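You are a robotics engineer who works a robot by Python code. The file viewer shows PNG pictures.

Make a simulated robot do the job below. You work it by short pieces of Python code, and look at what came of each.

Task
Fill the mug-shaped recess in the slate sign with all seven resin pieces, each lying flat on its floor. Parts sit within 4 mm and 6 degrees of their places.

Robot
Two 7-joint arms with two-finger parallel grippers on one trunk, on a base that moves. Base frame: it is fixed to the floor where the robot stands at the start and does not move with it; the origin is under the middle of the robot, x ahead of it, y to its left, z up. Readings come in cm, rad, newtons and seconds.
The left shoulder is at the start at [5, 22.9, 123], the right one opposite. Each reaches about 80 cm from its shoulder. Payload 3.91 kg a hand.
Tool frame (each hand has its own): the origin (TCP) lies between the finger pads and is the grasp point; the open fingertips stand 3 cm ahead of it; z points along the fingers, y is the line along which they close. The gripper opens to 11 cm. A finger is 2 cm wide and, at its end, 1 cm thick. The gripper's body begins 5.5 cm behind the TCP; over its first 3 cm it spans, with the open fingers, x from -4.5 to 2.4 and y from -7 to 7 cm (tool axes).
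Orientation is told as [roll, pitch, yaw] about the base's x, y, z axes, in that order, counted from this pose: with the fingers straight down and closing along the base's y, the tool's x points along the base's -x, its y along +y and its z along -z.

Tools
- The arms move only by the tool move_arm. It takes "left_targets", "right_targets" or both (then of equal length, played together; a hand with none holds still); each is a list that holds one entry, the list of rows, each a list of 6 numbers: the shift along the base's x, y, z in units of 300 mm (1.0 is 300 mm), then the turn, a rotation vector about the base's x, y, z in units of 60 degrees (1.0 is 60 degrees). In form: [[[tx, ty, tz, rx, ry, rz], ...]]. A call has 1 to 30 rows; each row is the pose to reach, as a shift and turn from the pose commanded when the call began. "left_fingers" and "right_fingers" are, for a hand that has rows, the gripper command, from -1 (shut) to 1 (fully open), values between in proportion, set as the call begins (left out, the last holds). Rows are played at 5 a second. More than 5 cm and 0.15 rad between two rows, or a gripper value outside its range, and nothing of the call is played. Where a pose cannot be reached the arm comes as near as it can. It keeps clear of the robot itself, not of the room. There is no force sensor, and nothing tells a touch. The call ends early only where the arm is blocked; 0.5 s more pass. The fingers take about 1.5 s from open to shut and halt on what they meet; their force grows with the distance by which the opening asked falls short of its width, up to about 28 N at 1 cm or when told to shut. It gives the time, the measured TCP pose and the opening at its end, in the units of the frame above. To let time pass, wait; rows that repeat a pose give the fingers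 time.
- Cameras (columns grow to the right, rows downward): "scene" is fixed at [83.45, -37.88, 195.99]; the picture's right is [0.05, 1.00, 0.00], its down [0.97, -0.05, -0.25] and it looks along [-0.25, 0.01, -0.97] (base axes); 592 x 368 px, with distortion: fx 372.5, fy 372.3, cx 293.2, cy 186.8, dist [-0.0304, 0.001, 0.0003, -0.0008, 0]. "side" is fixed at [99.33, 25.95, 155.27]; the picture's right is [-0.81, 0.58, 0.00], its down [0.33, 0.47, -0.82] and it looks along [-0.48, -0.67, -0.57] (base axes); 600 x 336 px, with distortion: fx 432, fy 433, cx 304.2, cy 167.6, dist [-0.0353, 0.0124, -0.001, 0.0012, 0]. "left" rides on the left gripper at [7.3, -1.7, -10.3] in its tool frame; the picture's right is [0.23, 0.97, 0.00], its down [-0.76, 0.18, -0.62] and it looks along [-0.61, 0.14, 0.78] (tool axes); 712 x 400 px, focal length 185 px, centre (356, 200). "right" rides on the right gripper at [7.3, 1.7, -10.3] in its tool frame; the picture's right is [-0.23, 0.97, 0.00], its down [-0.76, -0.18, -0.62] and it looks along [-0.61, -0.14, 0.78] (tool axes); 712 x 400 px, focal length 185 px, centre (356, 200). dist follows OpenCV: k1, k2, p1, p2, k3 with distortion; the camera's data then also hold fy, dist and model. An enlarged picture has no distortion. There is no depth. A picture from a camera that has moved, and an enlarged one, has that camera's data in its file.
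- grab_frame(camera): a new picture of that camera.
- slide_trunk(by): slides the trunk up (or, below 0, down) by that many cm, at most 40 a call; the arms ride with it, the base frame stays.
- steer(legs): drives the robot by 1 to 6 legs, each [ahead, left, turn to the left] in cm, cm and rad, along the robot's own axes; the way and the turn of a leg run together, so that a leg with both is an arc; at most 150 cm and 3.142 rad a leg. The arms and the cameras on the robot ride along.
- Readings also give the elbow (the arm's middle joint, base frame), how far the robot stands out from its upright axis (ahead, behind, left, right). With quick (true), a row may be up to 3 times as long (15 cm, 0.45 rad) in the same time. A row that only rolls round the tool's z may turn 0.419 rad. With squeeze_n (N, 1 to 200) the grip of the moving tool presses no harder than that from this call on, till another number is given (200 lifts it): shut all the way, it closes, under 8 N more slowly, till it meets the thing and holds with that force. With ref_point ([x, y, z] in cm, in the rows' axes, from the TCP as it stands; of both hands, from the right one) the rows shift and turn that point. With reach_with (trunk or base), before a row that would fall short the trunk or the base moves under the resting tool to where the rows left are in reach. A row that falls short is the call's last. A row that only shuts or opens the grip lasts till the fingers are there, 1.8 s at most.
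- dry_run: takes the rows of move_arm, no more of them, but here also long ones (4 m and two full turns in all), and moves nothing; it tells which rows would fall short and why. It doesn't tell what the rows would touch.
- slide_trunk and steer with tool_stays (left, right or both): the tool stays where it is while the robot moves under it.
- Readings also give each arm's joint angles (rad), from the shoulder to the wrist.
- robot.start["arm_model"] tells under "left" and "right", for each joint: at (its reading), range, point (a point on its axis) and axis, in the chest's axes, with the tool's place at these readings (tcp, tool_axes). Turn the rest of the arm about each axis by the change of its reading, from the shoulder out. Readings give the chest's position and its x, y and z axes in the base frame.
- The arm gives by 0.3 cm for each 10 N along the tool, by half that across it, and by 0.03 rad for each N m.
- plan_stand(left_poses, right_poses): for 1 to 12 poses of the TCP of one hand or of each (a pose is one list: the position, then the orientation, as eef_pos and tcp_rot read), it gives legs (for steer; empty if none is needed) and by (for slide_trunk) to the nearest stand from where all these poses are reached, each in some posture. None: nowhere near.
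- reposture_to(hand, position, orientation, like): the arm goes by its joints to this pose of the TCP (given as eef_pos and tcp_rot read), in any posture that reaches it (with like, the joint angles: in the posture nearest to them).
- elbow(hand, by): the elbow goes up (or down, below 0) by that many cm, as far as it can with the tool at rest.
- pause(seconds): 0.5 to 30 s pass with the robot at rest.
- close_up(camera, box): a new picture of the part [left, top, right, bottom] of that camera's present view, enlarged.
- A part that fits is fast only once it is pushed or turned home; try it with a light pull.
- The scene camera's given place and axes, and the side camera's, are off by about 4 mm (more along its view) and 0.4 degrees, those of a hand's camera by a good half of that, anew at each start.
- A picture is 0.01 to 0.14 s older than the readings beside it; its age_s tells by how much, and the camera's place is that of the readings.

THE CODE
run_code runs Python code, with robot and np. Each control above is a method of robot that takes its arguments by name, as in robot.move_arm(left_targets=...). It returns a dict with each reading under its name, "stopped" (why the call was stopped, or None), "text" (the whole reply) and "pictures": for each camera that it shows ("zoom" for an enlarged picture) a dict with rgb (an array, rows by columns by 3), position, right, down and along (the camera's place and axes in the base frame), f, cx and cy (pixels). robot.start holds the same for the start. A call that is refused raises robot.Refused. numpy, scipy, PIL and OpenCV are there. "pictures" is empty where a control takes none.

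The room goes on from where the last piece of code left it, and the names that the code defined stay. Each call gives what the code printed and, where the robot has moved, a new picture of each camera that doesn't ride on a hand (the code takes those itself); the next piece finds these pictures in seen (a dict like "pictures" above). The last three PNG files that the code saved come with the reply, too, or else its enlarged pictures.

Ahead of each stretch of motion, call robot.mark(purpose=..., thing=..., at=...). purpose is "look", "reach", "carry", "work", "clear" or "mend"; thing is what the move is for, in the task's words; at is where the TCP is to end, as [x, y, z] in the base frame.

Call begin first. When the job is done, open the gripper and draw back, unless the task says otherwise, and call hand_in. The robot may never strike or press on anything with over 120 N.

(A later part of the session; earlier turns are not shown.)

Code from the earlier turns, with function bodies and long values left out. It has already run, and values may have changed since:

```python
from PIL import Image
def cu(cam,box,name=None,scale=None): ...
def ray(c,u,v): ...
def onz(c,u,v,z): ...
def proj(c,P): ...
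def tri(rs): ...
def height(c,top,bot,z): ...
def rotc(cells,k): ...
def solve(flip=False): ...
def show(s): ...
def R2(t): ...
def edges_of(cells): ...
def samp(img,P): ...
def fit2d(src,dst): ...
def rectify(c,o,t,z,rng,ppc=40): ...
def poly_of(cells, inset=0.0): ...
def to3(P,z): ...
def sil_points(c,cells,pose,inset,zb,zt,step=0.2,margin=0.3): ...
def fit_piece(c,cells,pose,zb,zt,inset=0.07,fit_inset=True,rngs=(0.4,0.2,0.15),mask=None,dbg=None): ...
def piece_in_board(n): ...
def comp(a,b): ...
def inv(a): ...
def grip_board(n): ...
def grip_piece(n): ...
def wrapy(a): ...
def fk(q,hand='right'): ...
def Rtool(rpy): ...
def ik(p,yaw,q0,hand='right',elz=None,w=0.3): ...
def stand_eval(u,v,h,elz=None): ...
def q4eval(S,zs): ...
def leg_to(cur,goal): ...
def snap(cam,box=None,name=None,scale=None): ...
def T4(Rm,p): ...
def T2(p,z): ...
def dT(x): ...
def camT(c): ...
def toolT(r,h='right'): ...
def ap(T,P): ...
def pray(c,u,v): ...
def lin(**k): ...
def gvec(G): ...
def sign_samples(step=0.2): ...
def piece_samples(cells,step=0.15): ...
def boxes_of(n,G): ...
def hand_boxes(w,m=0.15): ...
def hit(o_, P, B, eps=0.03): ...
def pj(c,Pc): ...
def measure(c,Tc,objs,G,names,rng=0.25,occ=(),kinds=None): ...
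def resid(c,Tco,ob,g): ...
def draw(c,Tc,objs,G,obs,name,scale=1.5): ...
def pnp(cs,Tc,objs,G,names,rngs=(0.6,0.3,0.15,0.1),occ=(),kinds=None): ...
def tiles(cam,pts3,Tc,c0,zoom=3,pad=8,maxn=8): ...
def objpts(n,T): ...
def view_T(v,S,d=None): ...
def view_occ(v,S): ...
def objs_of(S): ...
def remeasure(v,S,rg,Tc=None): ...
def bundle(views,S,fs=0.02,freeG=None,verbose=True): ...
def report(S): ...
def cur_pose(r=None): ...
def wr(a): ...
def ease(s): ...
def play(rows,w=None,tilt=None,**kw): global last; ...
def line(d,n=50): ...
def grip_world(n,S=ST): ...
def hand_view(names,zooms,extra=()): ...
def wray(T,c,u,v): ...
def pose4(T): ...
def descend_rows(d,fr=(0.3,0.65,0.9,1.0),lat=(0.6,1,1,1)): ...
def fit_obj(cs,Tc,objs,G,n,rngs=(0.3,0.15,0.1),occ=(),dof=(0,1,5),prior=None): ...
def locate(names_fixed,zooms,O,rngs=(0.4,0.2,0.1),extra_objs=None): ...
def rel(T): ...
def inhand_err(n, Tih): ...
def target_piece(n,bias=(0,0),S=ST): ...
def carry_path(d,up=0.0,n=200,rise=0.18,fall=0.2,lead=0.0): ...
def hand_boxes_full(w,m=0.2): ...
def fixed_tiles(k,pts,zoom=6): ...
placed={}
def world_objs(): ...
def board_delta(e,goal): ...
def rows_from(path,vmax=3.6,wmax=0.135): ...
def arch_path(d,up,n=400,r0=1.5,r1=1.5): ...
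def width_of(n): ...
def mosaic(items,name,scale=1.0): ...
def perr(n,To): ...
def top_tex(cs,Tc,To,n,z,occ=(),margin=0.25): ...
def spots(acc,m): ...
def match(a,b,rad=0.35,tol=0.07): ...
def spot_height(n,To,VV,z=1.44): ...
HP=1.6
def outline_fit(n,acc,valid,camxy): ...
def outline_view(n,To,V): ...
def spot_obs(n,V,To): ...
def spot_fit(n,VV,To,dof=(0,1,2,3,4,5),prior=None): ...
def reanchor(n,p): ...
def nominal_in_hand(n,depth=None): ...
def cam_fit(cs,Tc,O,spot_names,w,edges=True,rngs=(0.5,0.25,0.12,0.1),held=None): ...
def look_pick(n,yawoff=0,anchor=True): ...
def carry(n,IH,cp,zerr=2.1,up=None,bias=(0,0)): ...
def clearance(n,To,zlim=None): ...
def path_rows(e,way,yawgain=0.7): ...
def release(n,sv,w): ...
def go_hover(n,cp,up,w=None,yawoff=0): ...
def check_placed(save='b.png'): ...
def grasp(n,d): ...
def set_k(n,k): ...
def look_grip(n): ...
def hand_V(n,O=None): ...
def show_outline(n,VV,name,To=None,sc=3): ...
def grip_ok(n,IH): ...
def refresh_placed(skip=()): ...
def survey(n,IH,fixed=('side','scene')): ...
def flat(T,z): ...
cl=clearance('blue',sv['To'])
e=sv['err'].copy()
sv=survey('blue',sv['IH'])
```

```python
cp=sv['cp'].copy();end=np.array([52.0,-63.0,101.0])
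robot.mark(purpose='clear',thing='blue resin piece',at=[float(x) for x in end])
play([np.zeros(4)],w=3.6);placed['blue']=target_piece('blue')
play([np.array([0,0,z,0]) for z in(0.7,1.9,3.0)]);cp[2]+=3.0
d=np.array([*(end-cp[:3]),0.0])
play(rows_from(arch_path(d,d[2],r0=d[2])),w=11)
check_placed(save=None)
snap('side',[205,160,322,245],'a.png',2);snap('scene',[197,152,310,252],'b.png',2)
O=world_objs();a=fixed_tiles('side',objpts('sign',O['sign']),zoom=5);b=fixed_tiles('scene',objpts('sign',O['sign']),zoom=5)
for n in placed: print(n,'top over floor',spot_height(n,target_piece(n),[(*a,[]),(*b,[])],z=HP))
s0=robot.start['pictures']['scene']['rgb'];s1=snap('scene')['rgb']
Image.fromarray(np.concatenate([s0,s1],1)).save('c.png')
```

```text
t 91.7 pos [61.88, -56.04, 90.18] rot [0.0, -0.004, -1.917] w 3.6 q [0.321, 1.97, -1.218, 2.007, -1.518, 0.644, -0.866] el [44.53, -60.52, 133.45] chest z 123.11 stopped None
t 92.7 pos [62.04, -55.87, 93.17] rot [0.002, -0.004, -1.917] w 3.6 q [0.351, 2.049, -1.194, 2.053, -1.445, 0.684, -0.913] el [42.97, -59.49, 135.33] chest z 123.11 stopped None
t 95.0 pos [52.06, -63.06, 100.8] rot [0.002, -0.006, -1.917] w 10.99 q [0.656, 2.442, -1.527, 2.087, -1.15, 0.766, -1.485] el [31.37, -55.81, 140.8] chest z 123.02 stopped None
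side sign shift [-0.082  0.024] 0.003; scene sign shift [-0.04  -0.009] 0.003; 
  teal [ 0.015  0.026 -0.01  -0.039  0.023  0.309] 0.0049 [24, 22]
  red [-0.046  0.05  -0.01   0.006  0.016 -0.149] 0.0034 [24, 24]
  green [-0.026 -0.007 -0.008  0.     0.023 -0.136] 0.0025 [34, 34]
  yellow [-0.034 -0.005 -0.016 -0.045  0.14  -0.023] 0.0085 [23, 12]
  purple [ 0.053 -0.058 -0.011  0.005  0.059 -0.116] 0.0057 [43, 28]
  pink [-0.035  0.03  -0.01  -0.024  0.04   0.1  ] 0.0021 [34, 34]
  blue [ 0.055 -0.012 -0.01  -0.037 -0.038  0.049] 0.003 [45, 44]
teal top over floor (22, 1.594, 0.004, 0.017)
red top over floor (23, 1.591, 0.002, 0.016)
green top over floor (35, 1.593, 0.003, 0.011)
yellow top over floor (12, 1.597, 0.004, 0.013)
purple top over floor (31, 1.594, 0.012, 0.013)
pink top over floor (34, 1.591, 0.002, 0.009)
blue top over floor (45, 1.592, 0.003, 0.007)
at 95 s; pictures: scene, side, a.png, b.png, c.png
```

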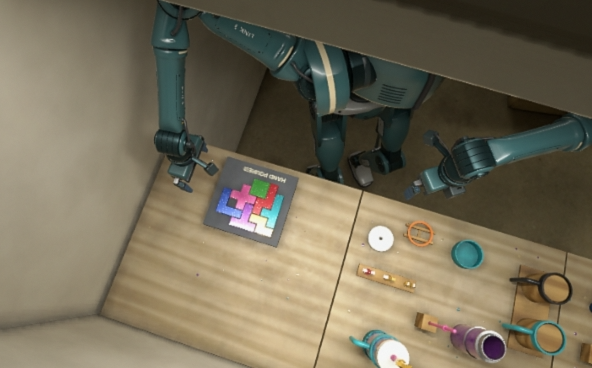

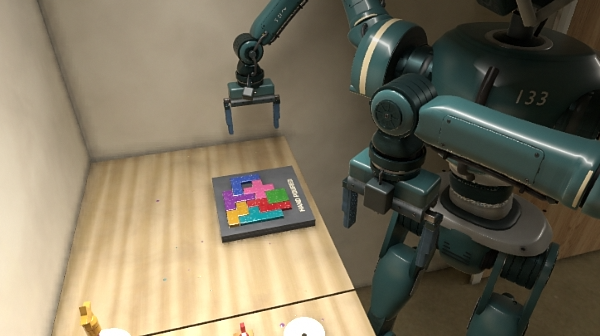

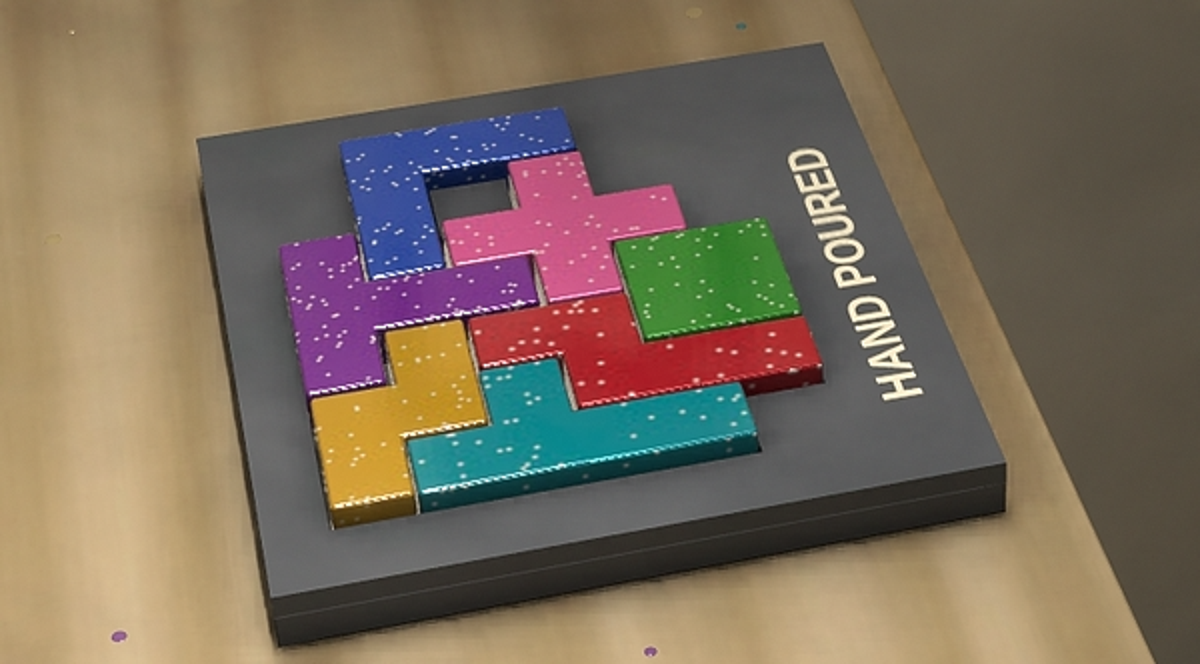

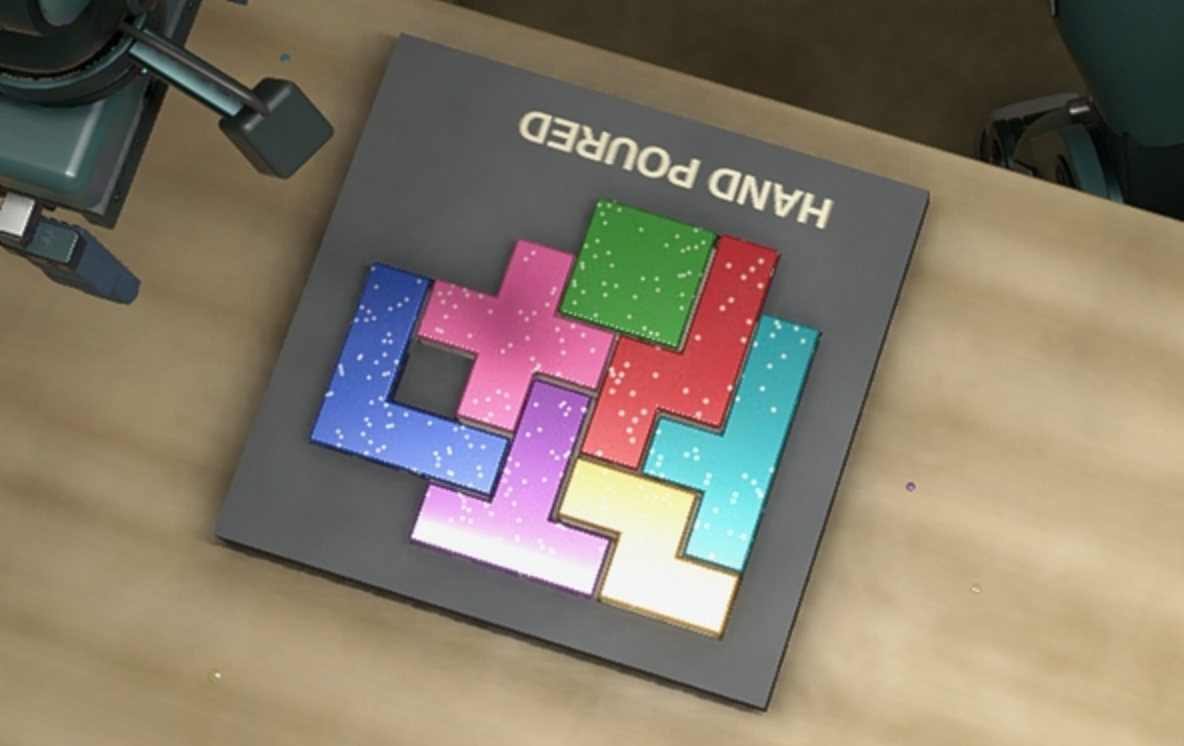

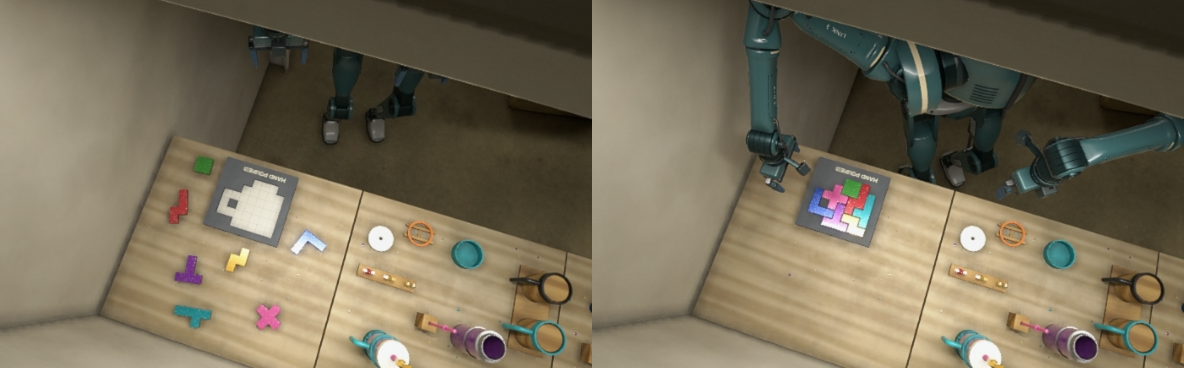

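Request:
hand_in()

```text
Handed in.
```

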